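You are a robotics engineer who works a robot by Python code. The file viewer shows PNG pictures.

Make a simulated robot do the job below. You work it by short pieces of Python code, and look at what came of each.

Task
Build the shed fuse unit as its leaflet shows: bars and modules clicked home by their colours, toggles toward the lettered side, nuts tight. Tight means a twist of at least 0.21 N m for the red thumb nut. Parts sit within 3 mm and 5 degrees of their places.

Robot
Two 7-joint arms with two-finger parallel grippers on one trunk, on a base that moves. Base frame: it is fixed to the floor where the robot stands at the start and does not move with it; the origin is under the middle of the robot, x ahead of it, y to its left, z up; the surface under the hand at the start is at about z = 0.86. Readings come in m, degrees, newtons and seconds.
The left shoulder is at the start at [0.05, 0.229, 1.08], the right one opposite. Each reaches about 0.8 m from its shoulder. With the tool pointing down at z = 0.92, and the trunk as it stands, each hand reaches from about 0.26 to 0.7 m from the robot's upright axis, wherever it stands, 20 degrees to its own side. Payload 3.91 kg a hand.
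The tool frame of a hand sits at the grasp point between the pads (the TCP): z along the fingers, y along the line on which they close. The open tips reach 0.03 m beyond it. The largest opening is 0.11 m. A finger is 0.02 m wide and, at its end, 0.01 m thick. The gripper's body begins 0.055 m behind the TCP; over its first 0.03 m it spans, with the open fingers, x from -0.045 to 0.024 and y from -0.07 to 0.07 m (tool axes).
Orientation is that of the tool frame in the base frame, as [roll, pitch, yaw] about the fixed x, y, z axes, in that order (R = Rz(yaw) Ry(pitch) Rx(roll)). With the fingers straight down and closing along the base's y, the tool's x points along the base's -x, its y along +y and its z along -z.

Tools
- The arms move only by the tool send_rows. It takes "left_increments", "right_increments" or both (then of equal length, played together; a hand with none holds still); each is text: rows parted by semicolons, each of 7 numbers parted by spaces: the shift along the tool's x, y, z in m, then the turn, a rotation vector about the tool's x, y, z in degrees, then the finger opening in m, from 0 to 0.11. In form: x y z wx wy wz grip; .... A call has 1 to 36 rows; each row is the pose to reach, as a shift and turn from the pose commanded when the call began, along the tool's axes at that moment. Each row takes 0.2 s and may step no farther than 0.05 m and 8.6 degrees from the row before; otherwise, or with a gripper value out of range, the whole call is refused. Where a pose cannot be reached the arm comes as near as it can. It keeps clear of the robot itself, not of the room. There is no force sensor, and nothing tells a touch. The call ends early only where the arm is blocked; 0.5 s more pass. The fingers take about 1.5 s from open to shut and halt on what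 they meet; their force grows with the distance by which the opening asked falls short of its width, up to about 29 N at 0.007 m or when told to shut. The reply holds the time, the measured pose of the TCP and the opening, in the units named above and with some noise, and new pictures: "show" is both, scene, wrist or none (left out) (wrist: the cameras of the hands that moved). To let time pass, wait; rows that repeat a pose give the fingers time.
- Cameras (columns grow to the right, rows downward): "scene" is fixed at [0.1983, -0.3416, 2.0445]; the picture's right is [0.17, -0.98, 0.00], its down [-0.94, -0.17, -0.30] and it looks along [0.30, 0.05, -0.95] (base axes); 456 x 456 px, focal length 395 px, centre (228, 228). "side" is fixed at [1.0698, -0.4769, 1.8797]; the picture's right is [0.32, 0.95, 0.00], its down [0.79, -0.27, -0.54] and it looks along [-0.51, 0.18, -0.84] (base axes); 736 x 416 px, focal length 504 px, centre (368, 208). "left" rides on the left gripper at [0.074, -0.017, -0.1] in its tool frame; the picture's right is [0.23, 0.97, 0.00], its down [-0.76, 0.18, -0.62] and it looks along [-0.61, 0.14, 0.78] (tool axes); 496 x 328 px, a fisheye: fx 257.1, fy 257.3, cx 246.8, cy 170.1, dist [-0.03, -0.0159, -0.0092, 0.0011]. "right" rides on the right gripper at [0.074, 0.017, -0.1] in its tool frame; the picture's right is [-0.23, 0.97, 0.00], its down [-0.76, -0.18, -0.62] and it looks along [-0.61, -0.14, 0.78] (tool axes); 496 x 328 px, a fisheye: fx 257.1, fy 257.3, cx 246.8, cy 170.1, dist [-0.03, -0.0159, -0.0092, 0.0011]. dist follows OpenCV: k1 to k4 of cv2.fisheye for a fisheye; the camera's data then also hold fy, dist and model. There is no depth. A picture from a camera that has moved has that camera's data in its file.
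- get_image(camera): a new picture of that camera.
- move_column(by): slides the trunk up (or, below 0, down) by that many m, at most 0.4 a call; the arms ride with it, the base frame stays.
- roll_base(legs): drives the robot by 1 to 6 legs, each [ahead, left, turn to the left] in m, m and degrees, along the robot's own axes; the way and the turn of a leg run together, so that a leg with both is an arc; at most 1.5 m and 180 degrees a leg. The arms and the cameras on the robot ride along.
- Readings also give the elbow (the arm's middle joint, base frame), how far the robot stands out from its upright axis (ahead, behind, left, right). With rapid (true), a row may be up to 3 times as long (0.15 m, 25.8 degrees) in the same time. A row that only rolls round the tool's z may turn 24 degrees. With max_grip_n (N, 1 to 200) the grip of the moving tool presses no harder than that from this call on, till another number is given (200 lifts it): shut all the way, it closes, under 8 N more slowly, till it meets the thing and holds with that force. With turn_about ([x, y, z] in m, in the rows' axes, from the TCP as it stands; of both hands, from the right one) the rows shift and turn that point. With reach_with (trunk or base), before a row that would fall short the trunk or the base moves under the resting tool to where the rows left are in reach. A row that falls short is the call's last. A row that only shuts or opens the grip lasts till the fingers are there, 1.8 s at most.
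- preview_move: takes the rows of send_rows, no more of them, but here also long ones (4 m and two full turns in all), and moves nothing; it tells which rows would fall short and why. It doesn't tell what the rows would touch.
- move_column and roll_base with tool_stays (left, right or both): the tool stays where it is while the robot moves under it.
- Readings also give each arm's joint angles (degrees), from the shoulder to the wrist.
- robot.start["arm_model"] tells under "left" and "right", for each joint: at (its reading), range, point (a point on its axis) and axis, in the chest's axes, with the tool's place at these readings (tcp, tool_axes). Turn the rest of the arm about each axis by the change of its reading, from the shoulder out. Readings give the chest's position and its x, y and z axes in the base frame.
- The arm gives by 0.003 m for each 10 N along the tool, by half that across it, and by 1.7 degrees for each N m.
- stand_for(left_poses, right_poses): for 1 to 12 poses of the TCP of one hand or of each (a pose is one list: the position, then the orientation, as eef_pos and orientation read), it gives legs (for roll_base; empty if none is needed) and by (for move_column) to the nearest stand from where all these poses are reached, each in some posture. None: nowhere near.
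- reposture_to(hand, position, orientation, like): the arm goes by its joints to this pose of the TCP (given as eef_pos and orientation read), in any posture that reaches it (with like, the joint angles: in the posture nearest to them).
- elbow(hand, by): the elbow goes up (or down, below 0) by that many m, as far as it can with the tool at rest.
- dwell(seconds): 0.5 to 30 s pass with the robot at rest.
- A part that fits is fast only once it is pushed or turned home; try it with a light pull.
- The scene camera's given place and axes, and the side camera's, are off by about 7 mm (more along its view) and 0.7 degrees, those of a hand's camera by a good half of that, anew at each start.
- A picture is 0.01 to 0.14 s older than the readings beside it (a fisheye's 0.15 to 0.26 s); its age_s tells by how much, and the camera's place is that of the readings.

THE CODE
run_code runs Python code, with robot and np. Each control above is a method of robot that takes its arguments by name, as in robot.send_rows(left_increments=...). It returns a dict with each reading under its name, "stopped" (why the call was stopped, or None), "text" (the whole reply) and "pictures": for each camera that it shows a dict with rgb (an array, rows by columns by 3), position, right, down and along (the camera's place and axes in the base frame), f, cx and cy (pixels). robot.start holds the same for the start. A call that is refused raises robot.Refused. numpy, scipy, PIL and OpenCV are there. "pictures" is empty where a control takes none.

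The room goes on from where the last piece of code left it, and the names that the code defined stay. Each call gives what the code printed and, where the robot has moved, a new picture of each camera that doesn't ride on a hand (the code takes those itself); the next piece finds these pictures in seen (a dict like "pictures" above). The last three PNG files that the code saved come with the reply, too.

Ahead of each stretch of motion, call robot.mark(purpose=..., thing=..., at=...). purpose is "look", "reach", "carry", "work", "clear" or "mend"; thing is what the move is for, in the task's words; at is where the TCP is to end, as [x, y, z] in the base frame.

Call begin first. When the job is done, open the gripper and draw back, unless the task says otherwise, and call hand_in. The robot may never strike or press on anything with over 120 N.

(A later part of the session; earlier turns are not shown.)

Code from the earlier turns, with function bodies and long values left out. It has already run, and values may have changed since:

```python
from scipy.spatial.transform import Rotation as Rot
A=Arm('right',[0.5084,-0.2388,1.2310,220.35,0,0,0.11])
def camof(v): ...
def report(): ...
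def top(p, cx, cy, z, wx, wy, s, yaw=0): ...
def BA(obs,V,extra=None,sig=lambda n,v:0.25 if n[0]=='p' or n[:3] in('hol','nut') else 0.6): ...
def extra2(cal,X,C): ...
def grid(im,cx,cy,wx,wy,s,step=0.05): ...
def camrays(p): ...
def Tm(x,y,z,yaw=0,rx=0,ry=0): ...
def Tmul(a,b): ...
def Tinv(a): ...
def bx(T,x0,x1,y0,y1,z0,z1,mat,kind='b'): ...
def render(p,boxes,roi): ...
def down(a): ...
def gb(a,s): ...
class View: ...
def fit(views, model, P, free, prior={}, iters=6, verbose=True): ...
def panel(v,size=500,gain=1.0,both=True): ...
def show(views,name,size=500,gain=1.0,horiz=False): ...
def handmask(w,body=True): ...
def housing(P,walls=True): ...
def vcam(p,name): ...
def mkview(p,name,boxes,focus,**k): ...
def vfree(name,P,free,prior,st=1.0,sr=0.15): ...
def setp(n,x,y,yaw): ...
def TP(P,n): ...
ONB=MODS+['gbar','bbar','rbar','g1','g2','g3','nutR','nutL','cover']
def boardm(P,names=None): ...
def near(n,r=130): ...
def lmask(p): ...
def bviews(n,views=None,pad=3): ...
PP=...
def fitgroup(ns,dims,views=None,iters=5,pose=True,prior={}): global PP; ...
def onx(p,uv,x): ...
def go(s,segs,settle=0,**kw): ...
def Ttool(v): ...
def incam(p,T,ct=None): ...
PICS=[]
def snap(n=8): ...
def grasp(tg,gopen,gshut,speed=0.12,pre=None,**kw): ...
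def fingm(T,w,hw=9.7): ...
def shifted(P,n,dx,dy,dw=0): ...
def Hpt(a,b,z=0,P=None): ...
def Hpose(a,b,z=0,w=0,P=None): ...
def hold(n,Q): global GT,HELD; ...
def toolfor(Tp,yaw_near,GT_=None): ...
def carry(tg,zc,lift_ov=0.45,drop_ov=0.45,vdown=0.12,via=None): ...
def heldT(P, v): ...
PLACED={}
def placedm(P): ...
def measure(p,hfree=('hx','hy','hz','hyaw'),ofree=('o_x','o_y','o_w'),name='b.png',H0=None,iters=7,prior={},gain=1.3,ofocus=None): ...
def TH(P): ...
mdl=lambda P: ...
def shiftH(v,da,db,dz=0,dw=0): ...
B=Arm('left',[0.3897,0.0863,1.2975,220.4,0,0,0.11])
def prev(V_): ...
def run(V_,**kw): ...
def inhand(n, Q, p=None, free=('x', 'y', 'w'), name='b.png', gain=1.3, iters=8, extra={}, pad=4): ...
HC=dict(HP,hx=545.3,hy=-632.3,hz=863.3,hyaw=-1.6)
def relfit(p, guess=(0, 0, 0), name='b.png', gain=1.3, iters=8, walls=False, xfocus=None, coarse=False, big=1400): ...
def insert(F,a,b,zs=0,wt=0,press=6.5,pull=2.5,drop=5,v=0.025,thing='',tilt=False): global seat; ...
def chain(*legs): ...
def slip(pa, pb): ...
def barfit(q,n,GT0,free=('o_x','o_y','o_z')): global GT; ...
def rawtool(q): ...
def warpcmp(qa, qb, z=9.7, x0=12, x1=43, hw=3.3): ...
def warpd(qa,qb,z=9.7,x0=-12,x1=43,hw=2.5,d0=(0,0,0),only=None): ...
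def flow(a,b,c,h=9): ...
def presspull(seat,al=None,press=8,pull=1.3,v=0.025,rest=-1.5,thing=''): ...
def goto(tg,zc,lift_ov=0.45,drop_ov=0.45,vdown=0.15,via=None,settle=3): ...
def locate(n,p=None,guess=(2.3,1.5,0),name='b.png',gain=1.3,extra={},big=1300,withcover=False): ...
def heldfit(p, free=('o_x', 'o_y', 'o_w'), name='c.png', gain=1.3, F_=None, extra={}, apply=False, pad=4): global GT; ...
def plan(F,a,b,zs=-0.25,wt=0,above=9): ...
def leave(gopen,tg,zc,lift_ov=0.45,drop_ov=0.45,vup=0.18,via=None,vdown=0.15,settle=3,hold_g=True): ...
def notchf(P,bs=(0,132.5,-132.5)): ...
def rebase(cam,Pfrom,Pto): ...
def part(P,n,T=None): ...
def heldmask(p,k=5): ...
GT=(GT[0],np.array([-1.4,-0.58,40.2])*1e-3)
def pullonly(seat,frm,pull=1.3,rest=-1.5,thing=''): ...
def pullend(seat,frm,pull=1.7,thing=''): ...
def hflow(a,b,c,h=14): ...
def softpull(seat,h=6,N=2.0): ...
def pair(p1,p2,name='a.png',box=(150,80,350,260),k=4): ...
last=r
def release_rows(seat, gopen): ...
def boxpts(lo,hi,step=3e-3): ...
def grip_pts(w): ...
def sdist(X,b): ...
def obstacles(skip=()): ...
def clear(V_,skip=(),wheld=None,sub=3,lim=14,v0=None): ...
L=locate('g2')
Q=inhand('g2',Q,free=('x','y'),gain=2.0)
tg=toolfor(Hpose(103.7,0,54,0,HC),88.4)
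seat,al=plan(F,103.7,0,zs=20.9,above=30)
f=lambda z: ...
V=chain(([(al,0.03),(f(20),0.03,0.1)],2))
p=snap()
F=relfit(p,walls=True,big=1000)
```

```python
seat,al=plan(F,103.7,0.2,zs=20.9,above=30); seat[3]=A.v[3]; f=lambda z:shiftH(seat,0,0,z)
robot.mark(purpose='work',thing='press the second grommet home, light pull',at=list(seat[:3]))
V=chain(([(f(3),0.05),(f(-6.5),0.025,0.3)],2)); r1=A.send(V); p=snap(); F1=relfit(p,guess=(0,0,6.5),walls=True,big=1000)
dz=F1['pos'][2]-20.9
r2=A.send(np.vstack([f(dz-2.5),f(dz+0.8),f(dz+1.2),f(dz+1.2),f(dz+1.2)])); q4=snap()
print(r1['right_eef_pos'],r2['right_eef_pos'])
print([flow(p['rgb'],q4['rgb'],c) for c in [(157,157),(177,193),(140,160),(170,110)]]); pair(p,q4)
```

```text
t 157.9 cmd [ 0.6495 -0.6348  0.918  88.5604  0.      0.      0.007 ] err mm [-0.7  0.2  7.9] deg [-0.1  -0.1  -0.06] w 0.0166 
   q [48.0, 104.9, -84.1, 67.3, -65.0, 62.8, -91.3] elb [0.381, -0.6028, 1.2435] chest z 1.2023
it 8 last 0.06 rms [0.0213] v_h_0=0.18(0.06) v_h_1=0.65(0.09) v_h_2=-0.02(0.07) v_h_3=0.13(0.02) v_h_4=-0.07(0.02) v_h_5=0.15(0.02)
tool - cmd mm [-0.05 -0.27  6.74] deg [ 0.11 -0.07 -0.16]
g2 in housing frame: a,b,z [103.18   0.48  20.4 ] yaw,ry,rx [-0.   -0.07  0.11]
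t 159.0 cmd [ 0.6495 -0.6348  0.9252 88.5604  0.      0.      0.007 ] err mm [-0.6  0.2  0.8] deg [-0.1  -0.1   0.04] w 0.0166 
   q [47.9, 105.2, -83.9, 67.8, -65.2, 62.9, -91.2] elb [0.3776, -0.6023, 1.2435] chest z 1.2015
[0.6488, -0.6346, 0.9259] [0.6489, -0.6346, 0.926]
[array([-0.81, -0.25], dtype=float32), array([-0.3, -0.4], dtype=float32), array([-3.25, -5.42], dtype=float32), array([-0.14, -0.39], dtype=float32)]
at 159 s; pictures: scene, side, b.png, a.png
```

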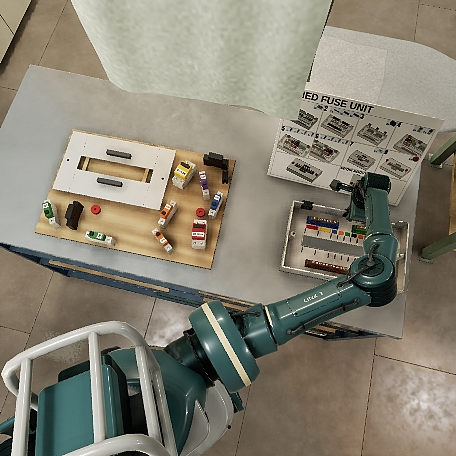

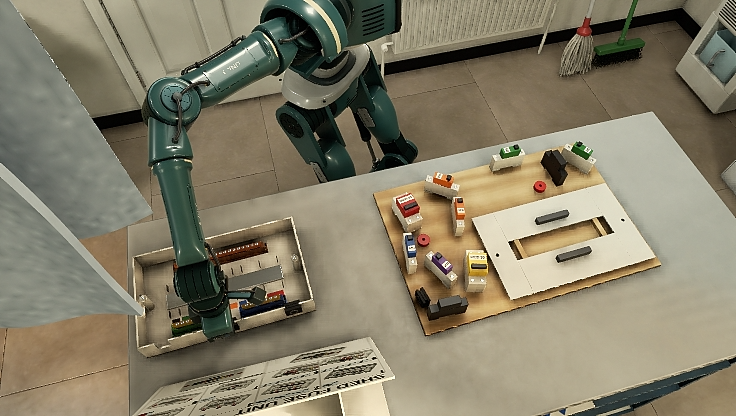

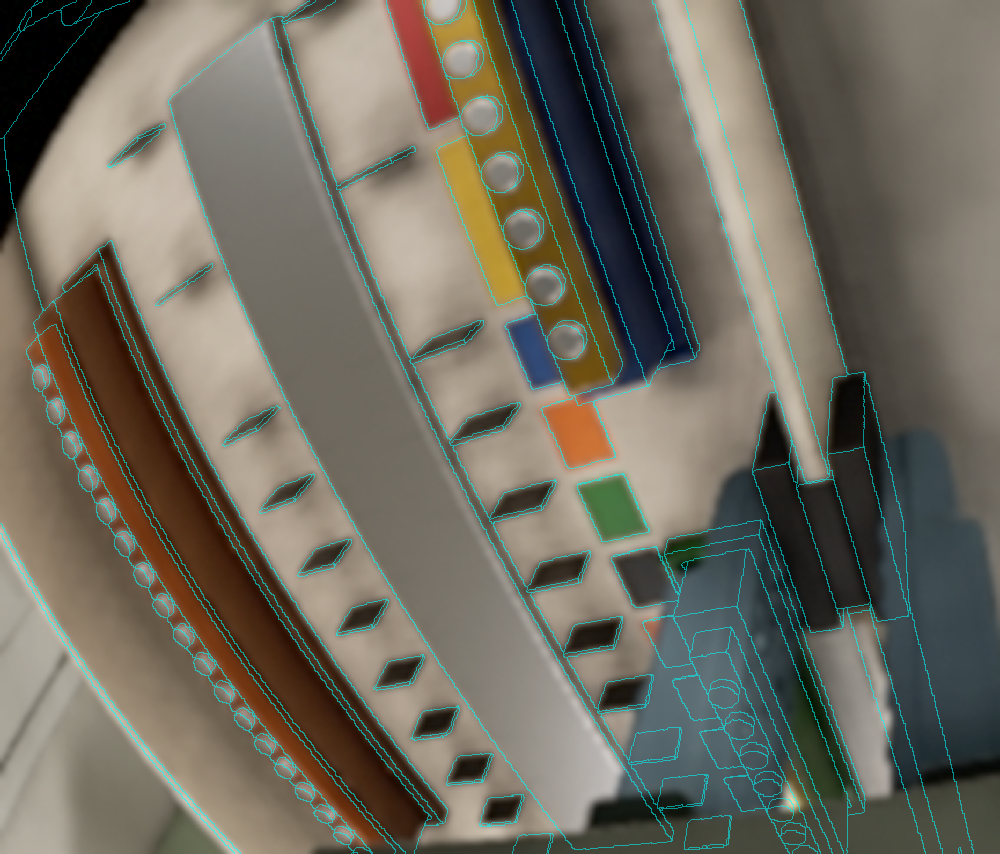

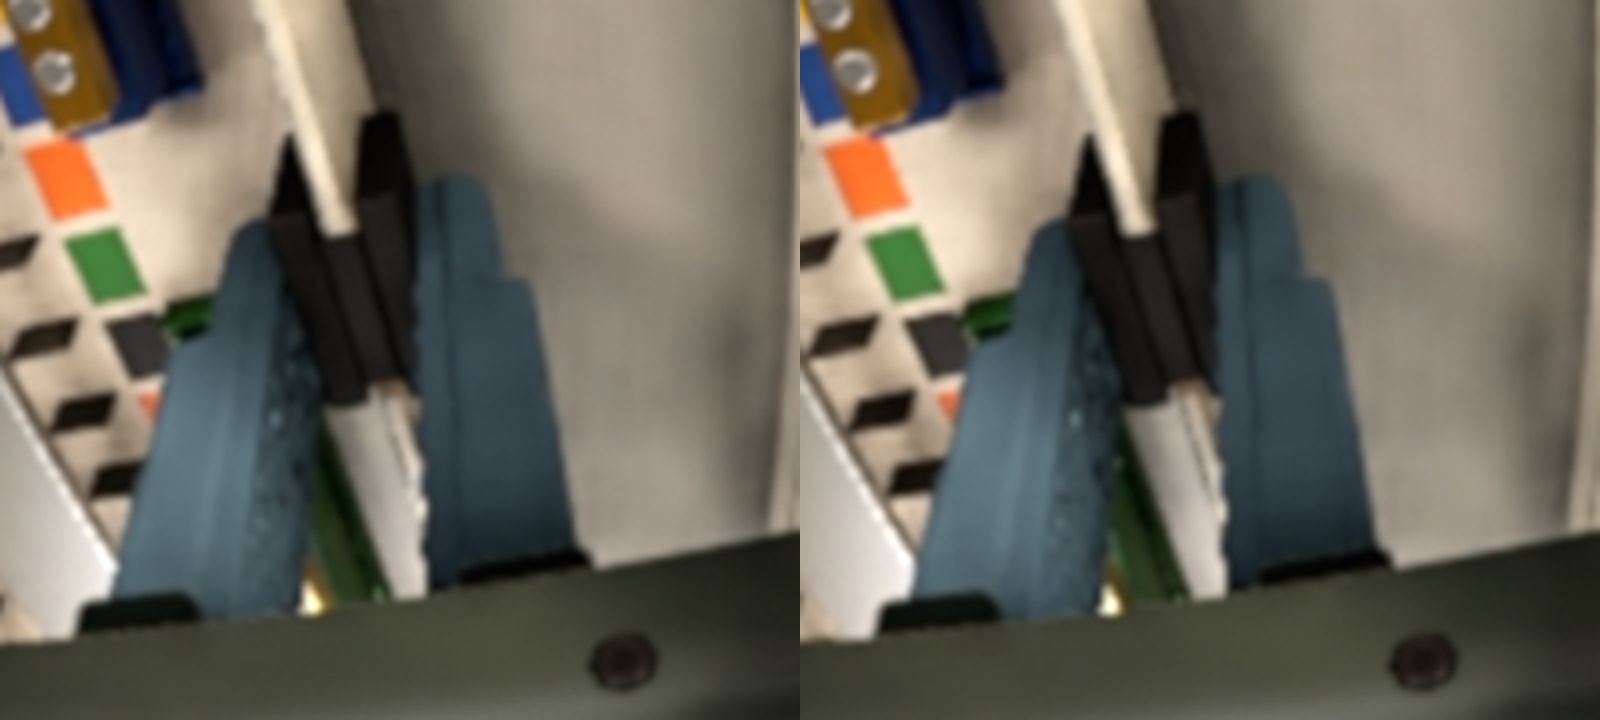

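```python
robot.mark(purpose='clear',thing='second grommet',at=list(A.v[:3]))
o=A.W(g=0.028); r3=A.send(np.vstack([o,o])); q5=snap()
print(r2['right_eef_pos'],r3['right_eef_pos'])
print([flow(q4['rgb'],q5['rgb'],c,8) for c in [(160,95),(165,125),(170,110),(150,165)]],'wall',flow(q4['rgb'],q5['rgb'],(234,136),5))
pair(q4,q5)
PLACED['g2']=(103.7,0,20.6,0); HELD=None
Fa=relfit(q4,walls=True,big=600); Fb=relfit(q5,walls=True,big=600); print(Fa['Th'][1]*1e3,Fb['Th'][1]*1e3,F1['Th'][1]*1e3)
```

```text
t 159.8 cmd [ 0.6495 -0.6348  0.9252 88.5604  0.      0.      0.028 ] err mm [-0.7  0.3  0.8] deg [-0.1  -0.1   0.04] w 0.0281 
   q [47.9, 105.2, -83.9, 67.8, -65.2, 63.0, -91.2] elb [0.3776, -0.6023, 1.2435] chest z 1.2015
[0.6489, -0.6346, 0.926] [0.6488, -0.6345, 0.926]
[array([ 0.42, -0.08], dtype=float32), None, array([0.58, 0.27], dtype=float32), array([0.2 , 0.02], dtype=float32)] wall [0.27 0.39]
it 8 last 0.07 rms [0.0219] v_h_0=0.36(0.06) v_h_1=0.17(0.08) v_h_2=0.36(0.07) v_h_3=0.10(0.02) v_h_4=-0.04(0.02) v_h_5=-0.16(0.02)
tool - cmd mm [ 0.21 -0.25 -0.31] deg [0.13 0.1  0.1 ]
it 8 last 0.15 rms [0.0218] v_h_0=0.35(0.05) v_h_1=0.17(0.07) v_h_2=0.28(0.07) v_h_3=0.13(0.02) v_h_4=-0.07(0.02) v_h_5=-0.18(0.02)
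tool - cmd mm [ 0.16 -0.13 -0.3 ] deg [0.17 0.13 0.1 ]
[103.9848  -0.578   60.8438] [103.9368  -0.4623  60.8588] [103.7235  -0.6043  60.698 ]
at 160 s; pictures: scene, side, a.png, b.png
```

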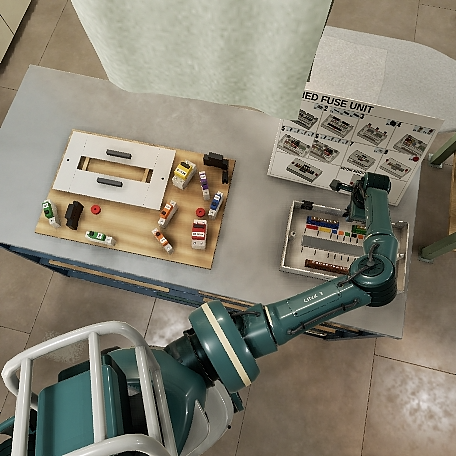

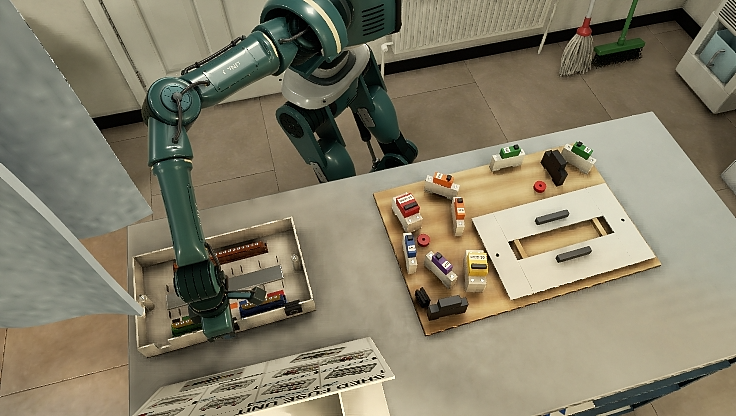

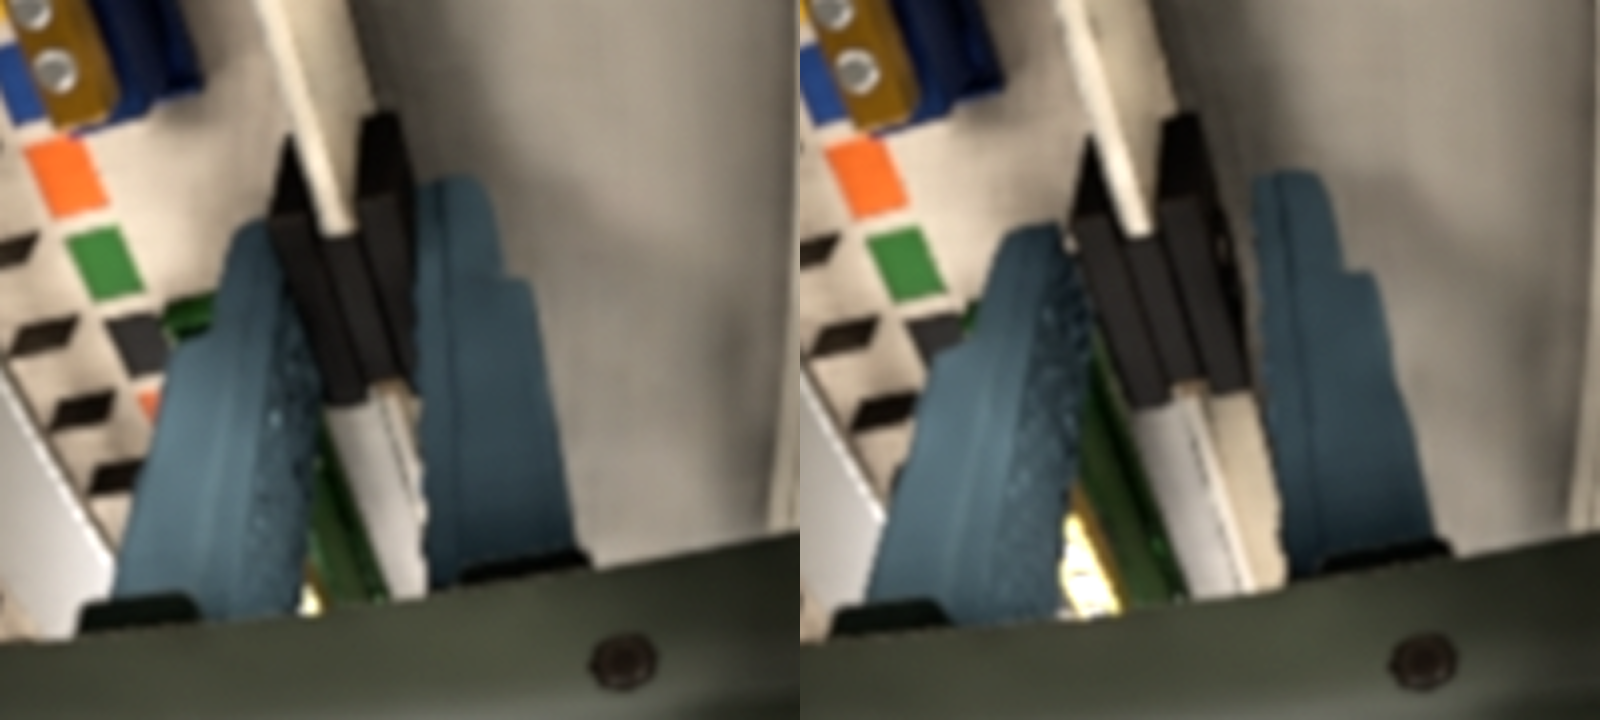

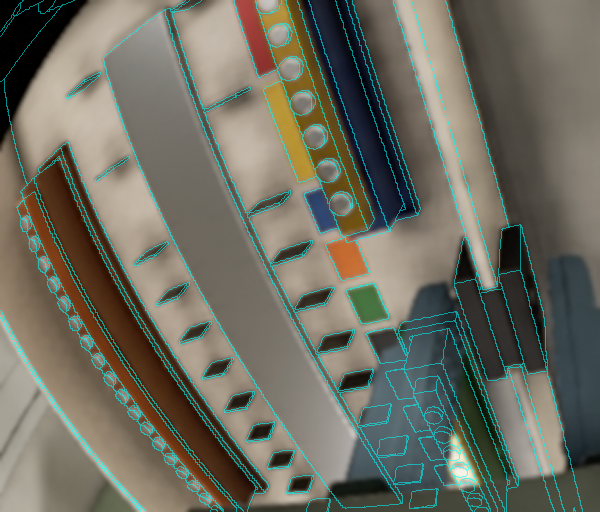

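```python
tg=np.array([0.4784,-0.6279,0.9085,88.4,0,0,0.026])
robot.mark(purpose='reach',thing='brown bar, to check that it is clicked home',at=list(tg[:3]))
V=goto(tg,0.954,lift_ov=0.25,drop_ov=0.3,vdown=0.12,settle=1); clear(V); c=A.W(tg,g=0.004)
r1=A.send(np.vstack([V,c,c])); q3=snap()
seat=A.v.copy(); f=lambda z:shiftH(seat,0,0,z)
robot.mark(purpose='work',thing='light pull on the brown bar',at=list(f(2.1)[:3]))
r2=A.send(np.vstack([f(1.5),f(2.1),f(2.1),f(2.1)])); q4=snap()
print(r1['right_eef_pos'],r2['right_eef_pos'])
pts2=[(297,96),(300,126),(303,151),(307,174)]
print([flow(q3['rgb'],q4['rgb'],c) for c in pts2],'bar',flow(q3['rgb'],q4['rgb'],(230,122),10))
pair(q3,q4)
```

```text
P:g2/finger 4.2@1.7; P:rbar/finger 5.1@9.0; H:wallN/finger 7.9@9.3; H:rib/finger 8.8@10.0; H:fbrown/finger 8.9@10.0; H:wallF/finger 10.4@1.7
t 163.1 cmd [ 0.4784 -0.6279  0.9085 88.4     0.      0.      0.004 ] err mm [ 1.9 -0.6  0.1] deg [-0.21 -0.29  0.  ] w 0.0133 
   q [51.4, 130.2, -102.7, 106.1, -72.5, 43.6, -82.6] elb [0.2654, -0.6286, 1.3105] chest z 1.2
t 164.0 cmd [ 0.4784 -0.6279  0.9106 88.4     0.      0.      0.004 ] err mm [ 1.9 -0.6 -2. ] deg [-0.21 -0.29  0.  ] w 0.0133 
   q [51.4, 130.3, -102.6, 106.2, -72.5, 43.6, -82.6] elb [0.2654, -0.6286, 1.3105] chest z 1.2
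[0.4803, -0.6285, 0.9086] [0.4803, -0.6285, 0.9086]
[array([-0.14,  0.02], dtype=float32), array([-0.51,  0.07], dtype=float32), array([ 0.01, -0.02], dtype=float32), array([ 0.51, -0.03], dtype=float32)] bar [-0.07 -0.02]
at 164 s; pictures: scene, side, a.png
```

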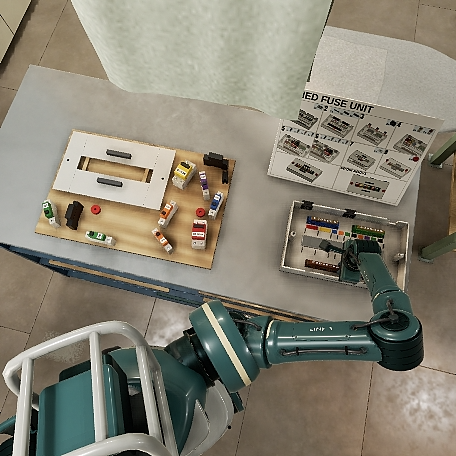

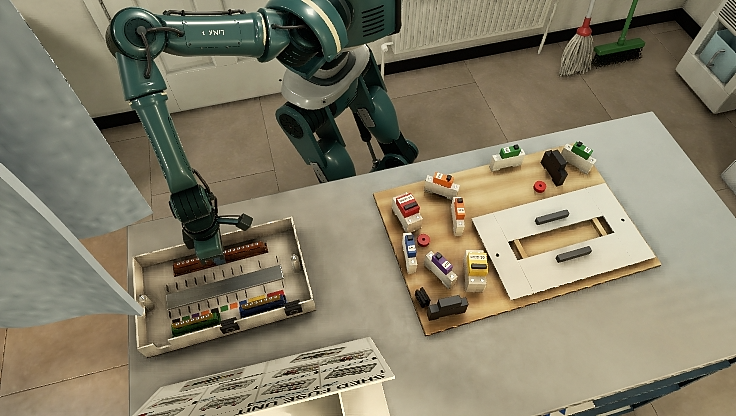

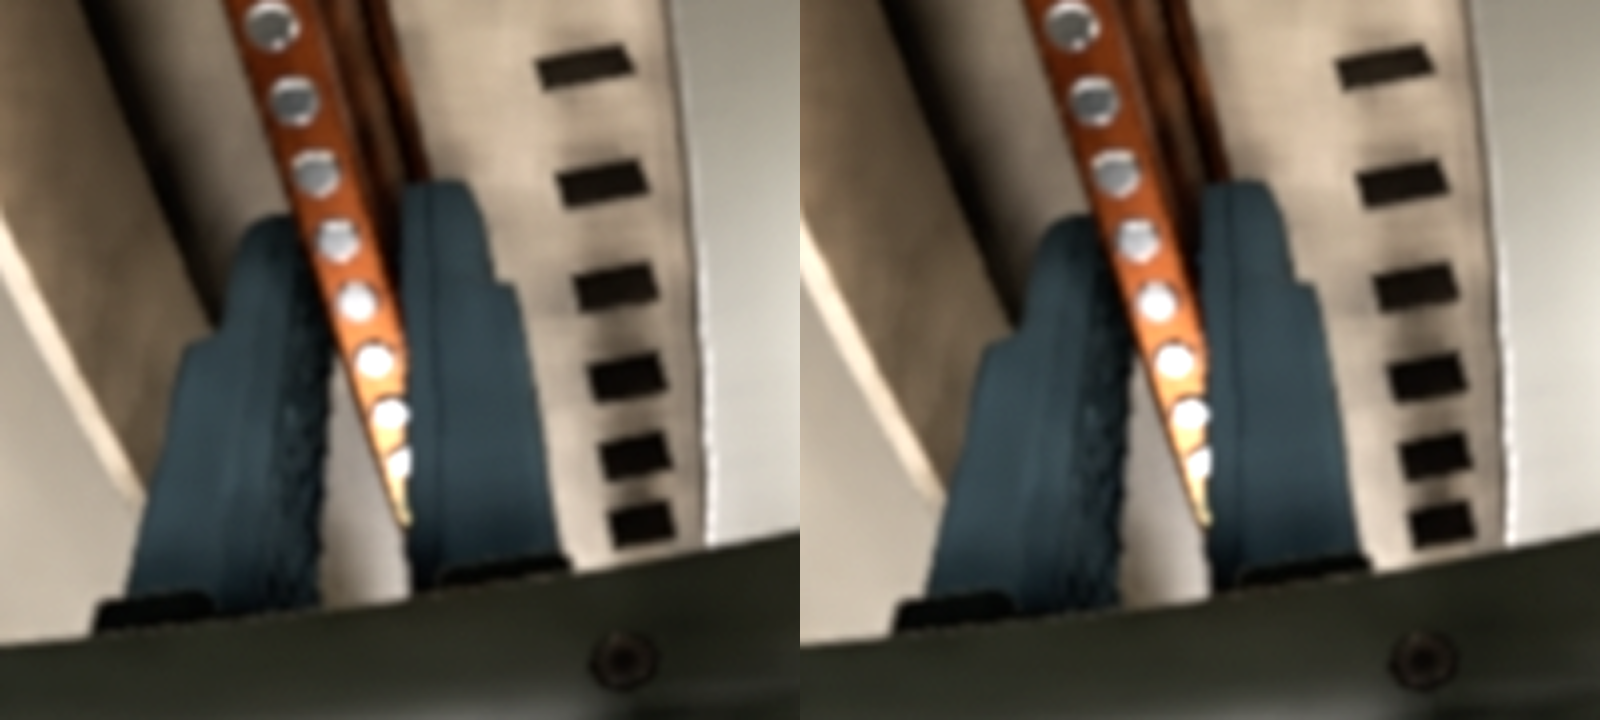

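```python
robot.mark(purpose='clear',thing='brown bar',at=list(A.v[:3]))
o=A.W(g=0.026); r3=A.send(np.vstack([o,o])); q5=snap()
print(r2['right_eef_pos'],r3['right_eef_pos'])
print([flow(q4['rgb'],q5['rgb'],c,7) for c in pts2],'bar',flow(q4['rgb'],q5['rgb'],(224,105),8))
pair(q4,q5)
for yw in (90+PP['g3_w'],):
    tg=np.array([PP['g3_x']/1e3-0.003,PP['g3_y']/1e3-0.001,0.975,yw,0,0,0.038])
    V=goto(tg,0.985,lift_ov=0.3,drop_ov=0.5); prev(V); clear(V)
    g=A.W(tg,z=0.905,g=0.026,dx=0.003,dy=0.001); clear([g],v0=A.W(g,z=0.975))
```

```text
t 164.8 cmd [ 0.4784 -0.6279  0.9106 88.4     0.      0.      0.026 ] err mm [0.7 1.4 0.2] deg [-0.21 -0.29  0.  ] w 0.0264 
   q [51.4, 130.5, -102.3, 106.2, -72.3, 43.9, -82.8] elb [0.2652, -0.6272, 1.3123] chest z 1.2001
[0.4803, -0.6285, 0.9086] [0.4791, -0.6265, 0.9108]
[array([-3.03, -1.28], dtype=float32), array([-1.5 , -1.85], dtype=float32), array([-0.73, -2.4 ], dtype=float32), array([-1.08, -2.35], dtype=float32)] bar [-0.56 -1.87]
18 rows: every row is in reach
P:rbar/finger 5.1@0.0; H:wallN/finger 7.9@0.0; H:rib/finger 9.9@0.0; H:fbrown/finger 10.9@0.0
g3/finger 4.5@1.0; board/finger 11.0@1.0
at 165 s; pictures: scene, side, a.png
```

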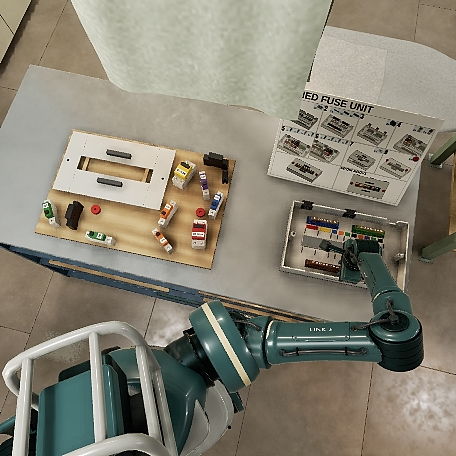

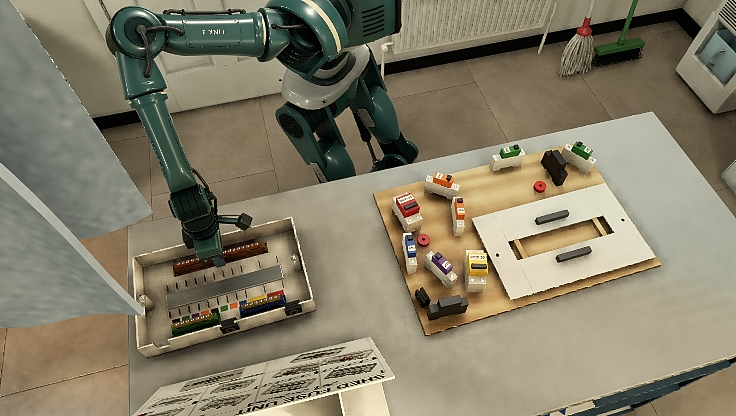

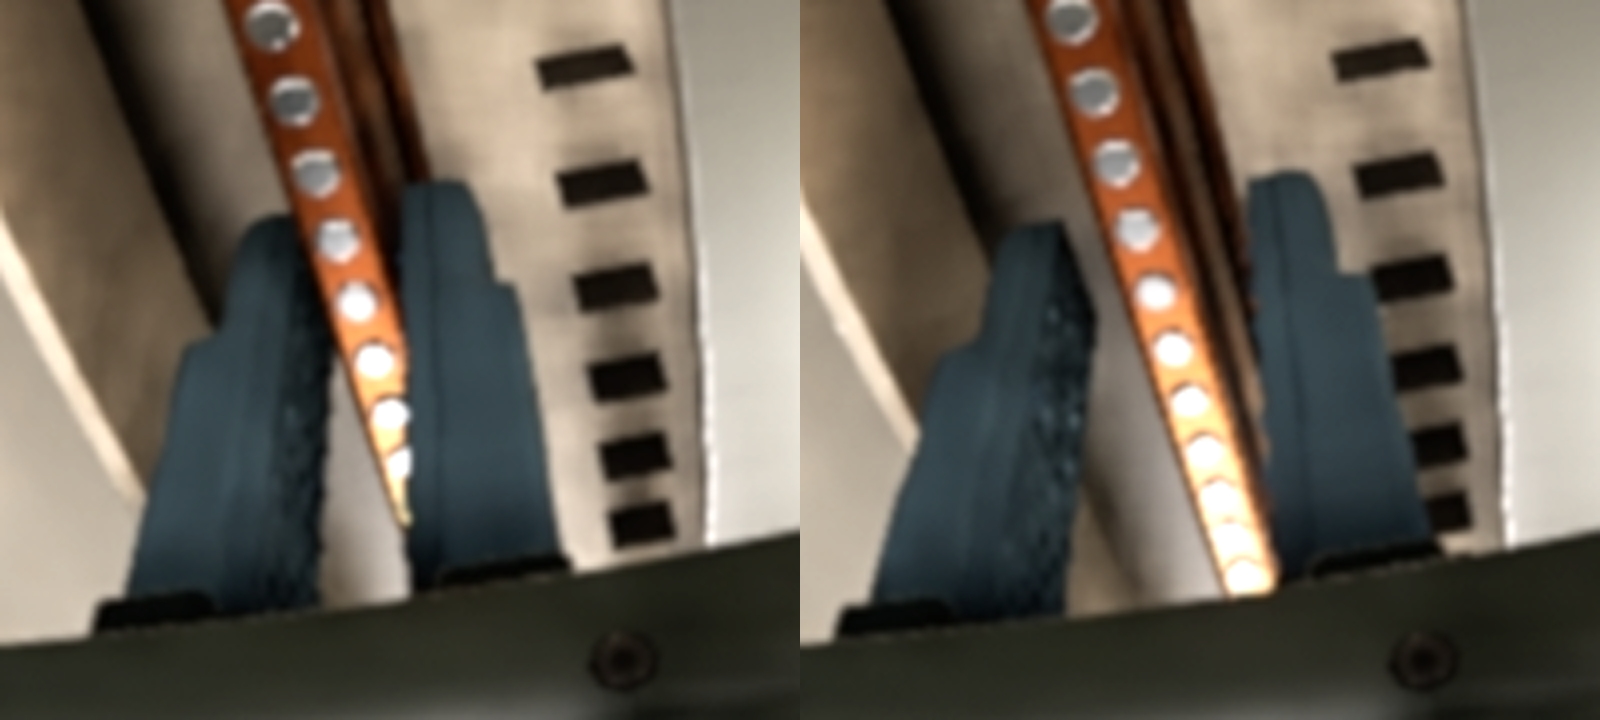

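```python
robot.mark(purpose='reach',thing='third grommet',at=[tg[0],tg[1],0.905])
run(V); p=snap(); L=locate('g3',guess=(3.5,1.5,0))
```

```text
t 168.5 cmd [ 0.7108 -0.24    0.975   5.7606  0.      0.      0.038 ] err mm [1.  1.8 1.2] deg [ 0.02 -0.2  -0.26] w 0.0373 
   q [50.3, 55.9, -32.6, 75.8, -117.1, 105.3, 40.1] elb [0.4939, -0.4375, 1.094] chest z 1.1996
it 7 last 0.15 rms [0.0275] v_h_0=4.24(0.25) v_h_1=0.62(0.20) v_h_2=0.31(0.15) v_h_3=0.19(0.05) v_h_4=-0.46(0.06) v_h_5=0.44(0.04)
tool - cmd mm [ 2.75 -1.6  -0.14] deg [ 0.06 -0.19 -0.64]
it 4 last 0.07 rms [0.024] g3_x=711.57(0.22) g3_y=-239.04(0.11) g3_w=-82.51(0.49)
g3 moved from the first estimate [np.float64(-2.26), np.float64(-0.03), np.float64(1.73)] cmd frame [ 708.42 -237.59  864.15] -81.87
at 169 s; pictures: scene, side, b.png
```

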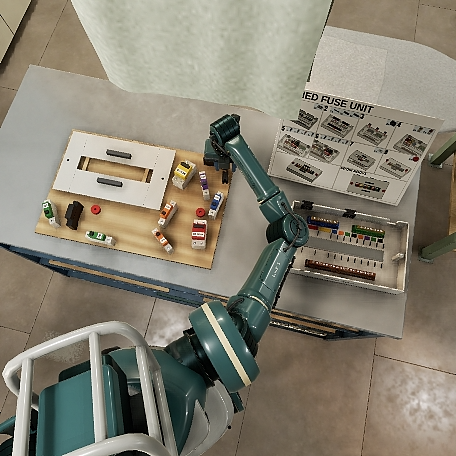

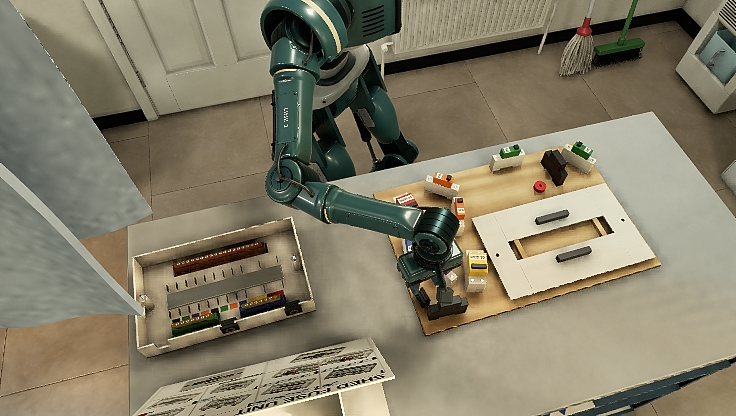

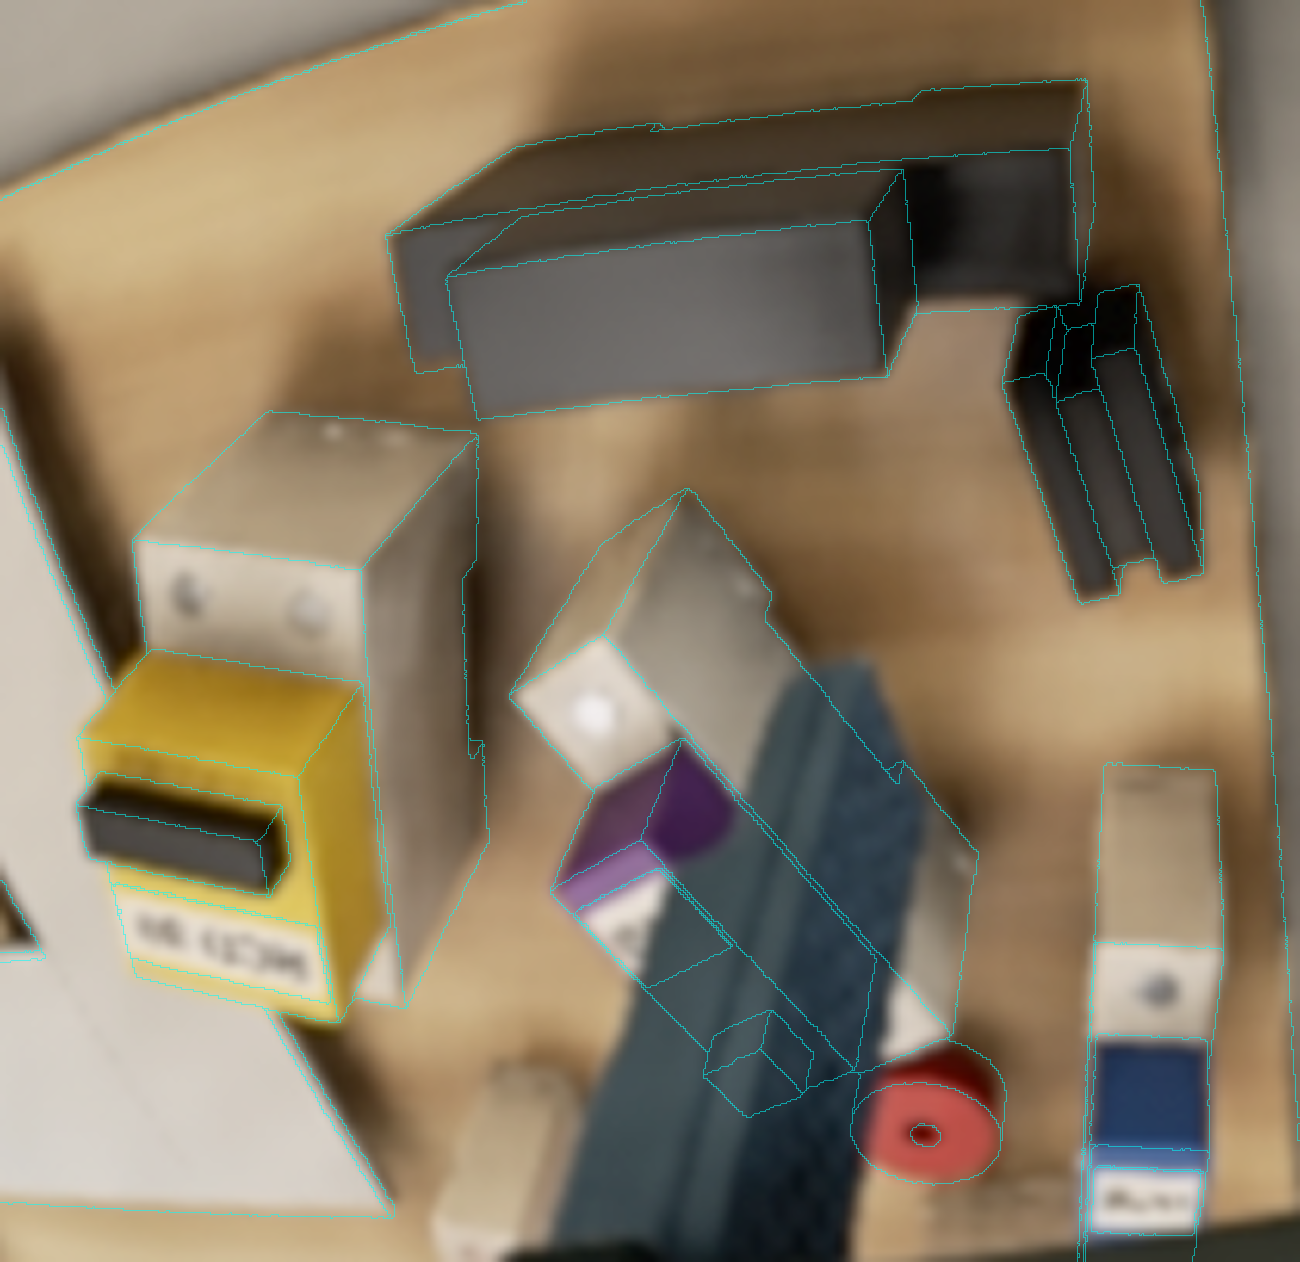

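```python
tg=np.array([L['pos'][0],L['pos'][1],0.905,90+L['w'],0,0,0.027])
r=grasp(tg,0.027,0.007); p=snap()
Q=dict(PP); Q.update(g3_x=L['pos'][0]*1e3,g3_y=L['pos'][1]*1e3,g3_w=L['w'],g3_z=0.7)
Q=inhand('g3',Q,free=('x','y'),gain=2.5); hold('g3',Q)
pair(PICS[28],p,box=(205,95,285,205),k=8)
print(r['robot x, y, heading'],r['chest position'])
```

```text
t 170.6 cmd [ 0.7084 -0.2376  0.905   8.13    0.      0.      0.007 ] err mm [-0.1  0.8  0.6] deg [-0.08 -0.11 -0.03] w 0.0167 
   q [44.0, 54.2, -34.8, 73.2, -118.4, 96.1, 37.1] elb [0.4854, -0.4344, 1.0741] chest z 1.1996
it 5 last 0.07 rms [0.0248] g3_x=708.13(0.30) g3_y=-237.23(0.25)
in hand: origin [-0.24 -0.39 40.3 ] 
 [[-0.  1.  0.]
 [ 1.  0.  0.]
 [ 0.  0. -1.]]
[0.0333, -0.1986, 40.3] [0.0314, -0.1996, 1.1996]
at 171 s; pictures: scene, side, b.png, a.png
```

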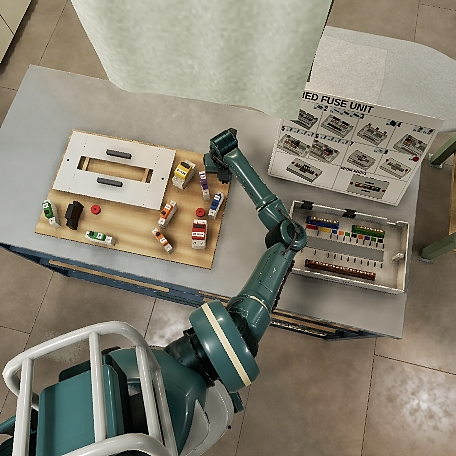

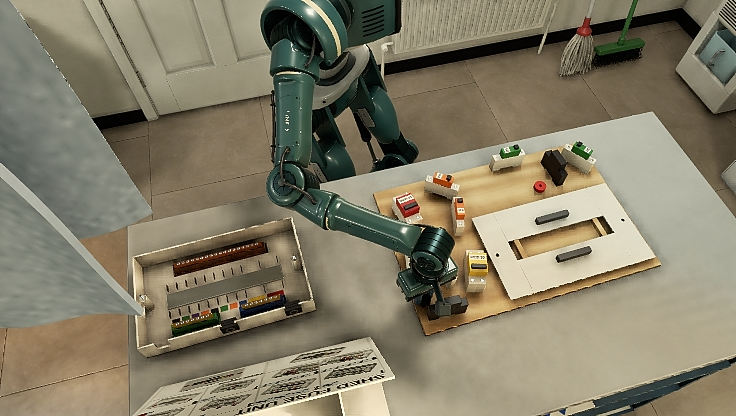

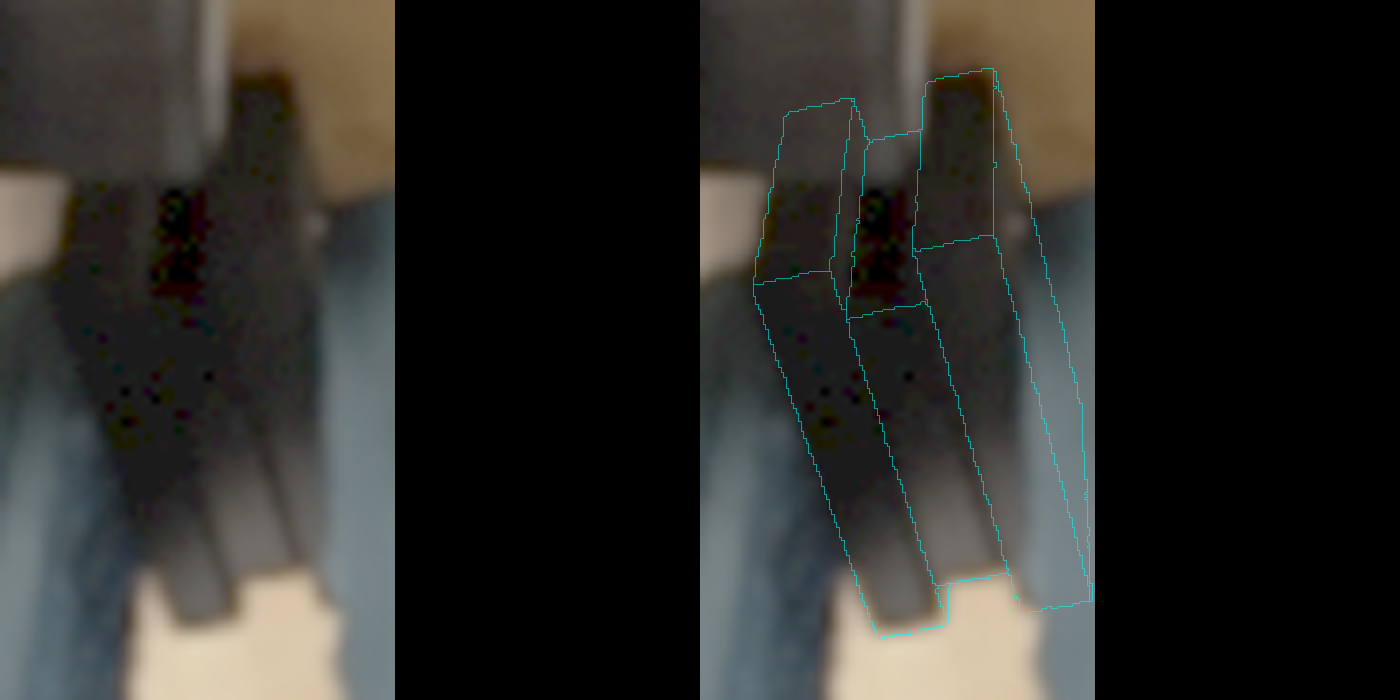

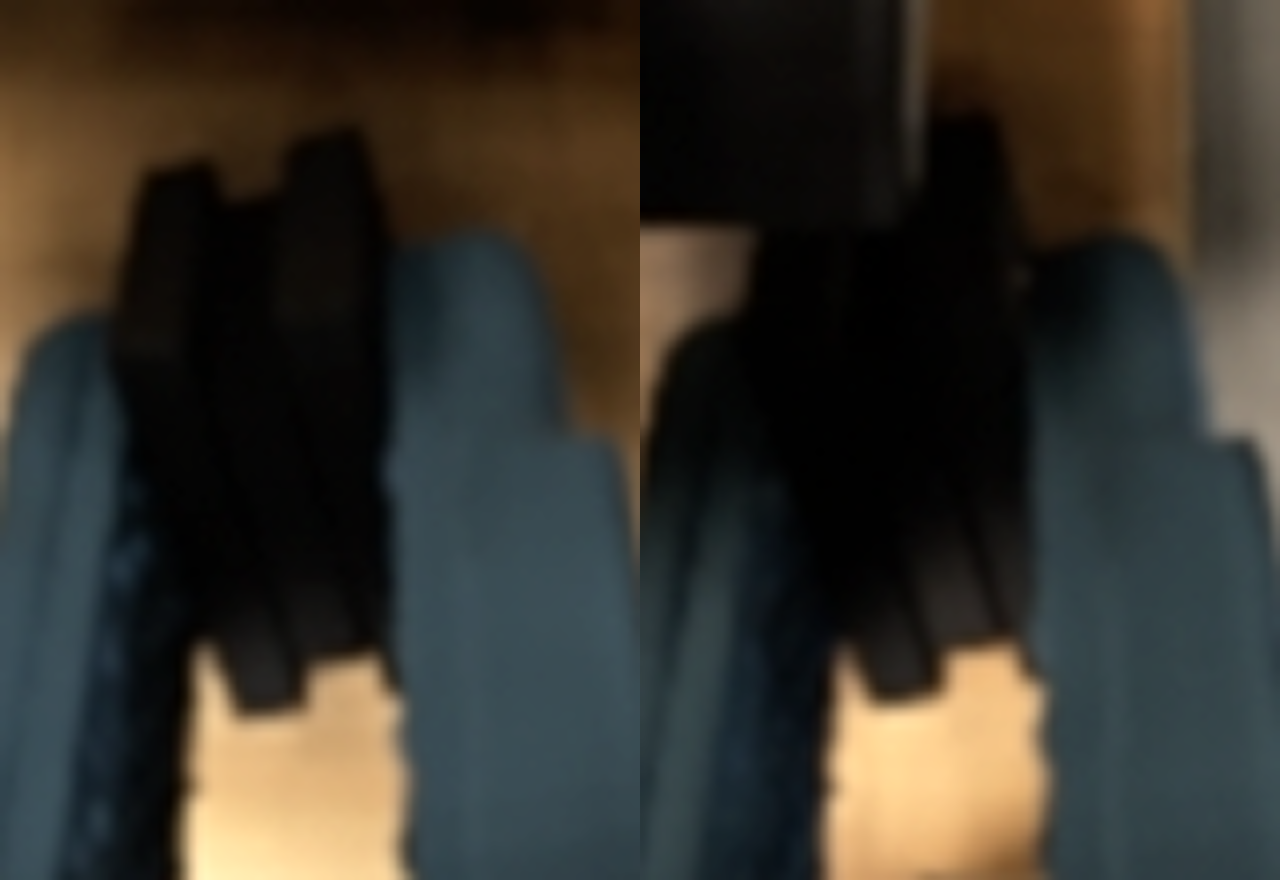

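```python
GT=(GT[0],np.array([GT[1][0],-0.00055,GT[1][2]]))
def rollto(dx,dy,**kw):
    global last
    b0=np.array(last['robot x, y, heading']); h=np.radians(b0[2])
    r=robot.roll_base(legs=[[dx*np.cos(h)+dy*np.sin(h),-dx*np.sin(h)+dy*np.cos(h),0]],**kw); last=r; b1=np.array(r['robot x, y, heading'])
    dw=b1[2]-b0[2]; Rz=Rot.from_euler('z',dw,degrees=True).as_matrix()[:2,:2]
    for a in(A,B):
        a.v[:2]=b1[:2]+Rz@(a.v[:2]-b0[:2]); a.v[3]+=dw
    print('t',r['time'],'base',b0,'->',b1,'stopped',r['stopped'],'A.v',np.round(A.v,4),'read',r['right_eef_pos'],r['right_orientation'],'chest',r['chest position']); return r
tgH=toolfor(Hpose(103.7,-130,54,0,HC),88.4); tgH[6]=0.007; print(tgH)
via=A.W(tgH,dy=0.06,z=0.975)
robot.mark(purpose='carry',thing='third grommet, to the right notch',at=[tgH[0],tgH[1],tgH[2]-0.033])
V=goto(via,0.99,lift_ov=0.35,drop_ov=0.6,settle=0); ONB.remove('g3')
if prev(V):
    clear(V,wheld=0.017); run(V); rollto(0,-0.06)
```

```text
[ 0.6464 -0.7642  0.9583 88.4    -0.      0.      0.007 ]
15 rows: every row is in reach
board/held 0.7@0.0; board/finger 11.0@0.0
t 174.0 cmd [ 0.6464 -0.7042  0.975  88.4     0.      0.      0.007 ] err mm [0.3 0.3 0.8] deg [0.11 0.2  0.  ] w 0.0167 
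   q [37.4, 107.1, -77.3, 53.6, -54.2, 69.7, -106.6] elb [0.3826, -0.5995, 1.2613] chest z 1.1994
t 175.4 base [ 0.0333 -0.1986 40.3   ] -> [ 0.0304 -0.2615 40.2   ] stopped None A.v [ 0.6426 -0.7682  0.975  88.3     0.      0.      0.007 ] read [0.6465, -0.7629, 0.9745] [-179.8, 0.0, 88.4] chest [0.0307, -0.2607, 1.1999]
at 175 s; pictures: scene, side
```

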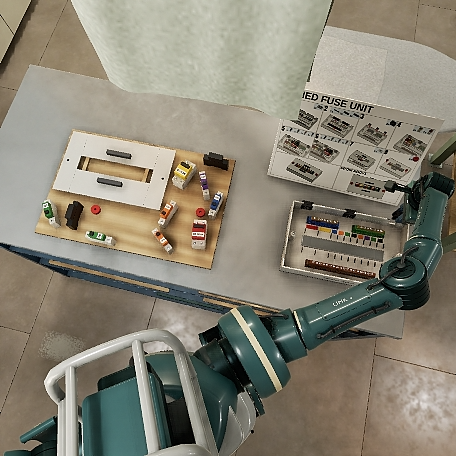

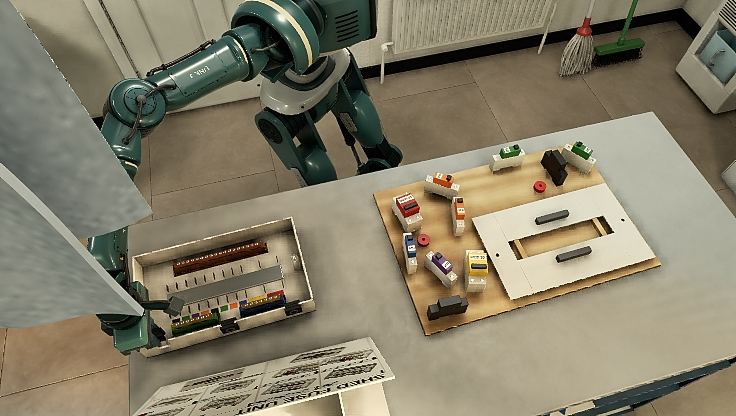

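```python
B.v[:2]+=np.array([0.6462,-0.7635])-A.v[:2]; A.v[:2]=[0.6462,-0.7635]; A.v[3]=88.4
p=snap(); F=relfit(p,walls=True,coarse=True); P_=heldfit(p,free=('o_y',),gain=2)
```

```text
it 8 last 0.14 rms [0.0217] v_h_0=2.40(0.09) v_h_1=1.28(0.14) v_h_2=-0.62(0.10) v_h_3=0.28(0.03) v_h_4=-0.36(0.03) v_h_5=-0.15(0.02)
tool - cmd mm [ 1.52 -0.52  0.88] deg [ 0.37  0.29 -0.11]
g3 in housing frame: a,b,z [ 104.82 -129.51   71.59] yaw,ry,rx [-0.1   0.3   0.36]
it 2 last 0.06 rms [0.0184] o_y=0.14(0.07)
refit: in tool [-0.09 -0.55 40.3 ] in housing [ 104.82 -129.37   71.59] [-0.1   0.3   0.36]
at 175 s; pictures: b.png, c.png
```

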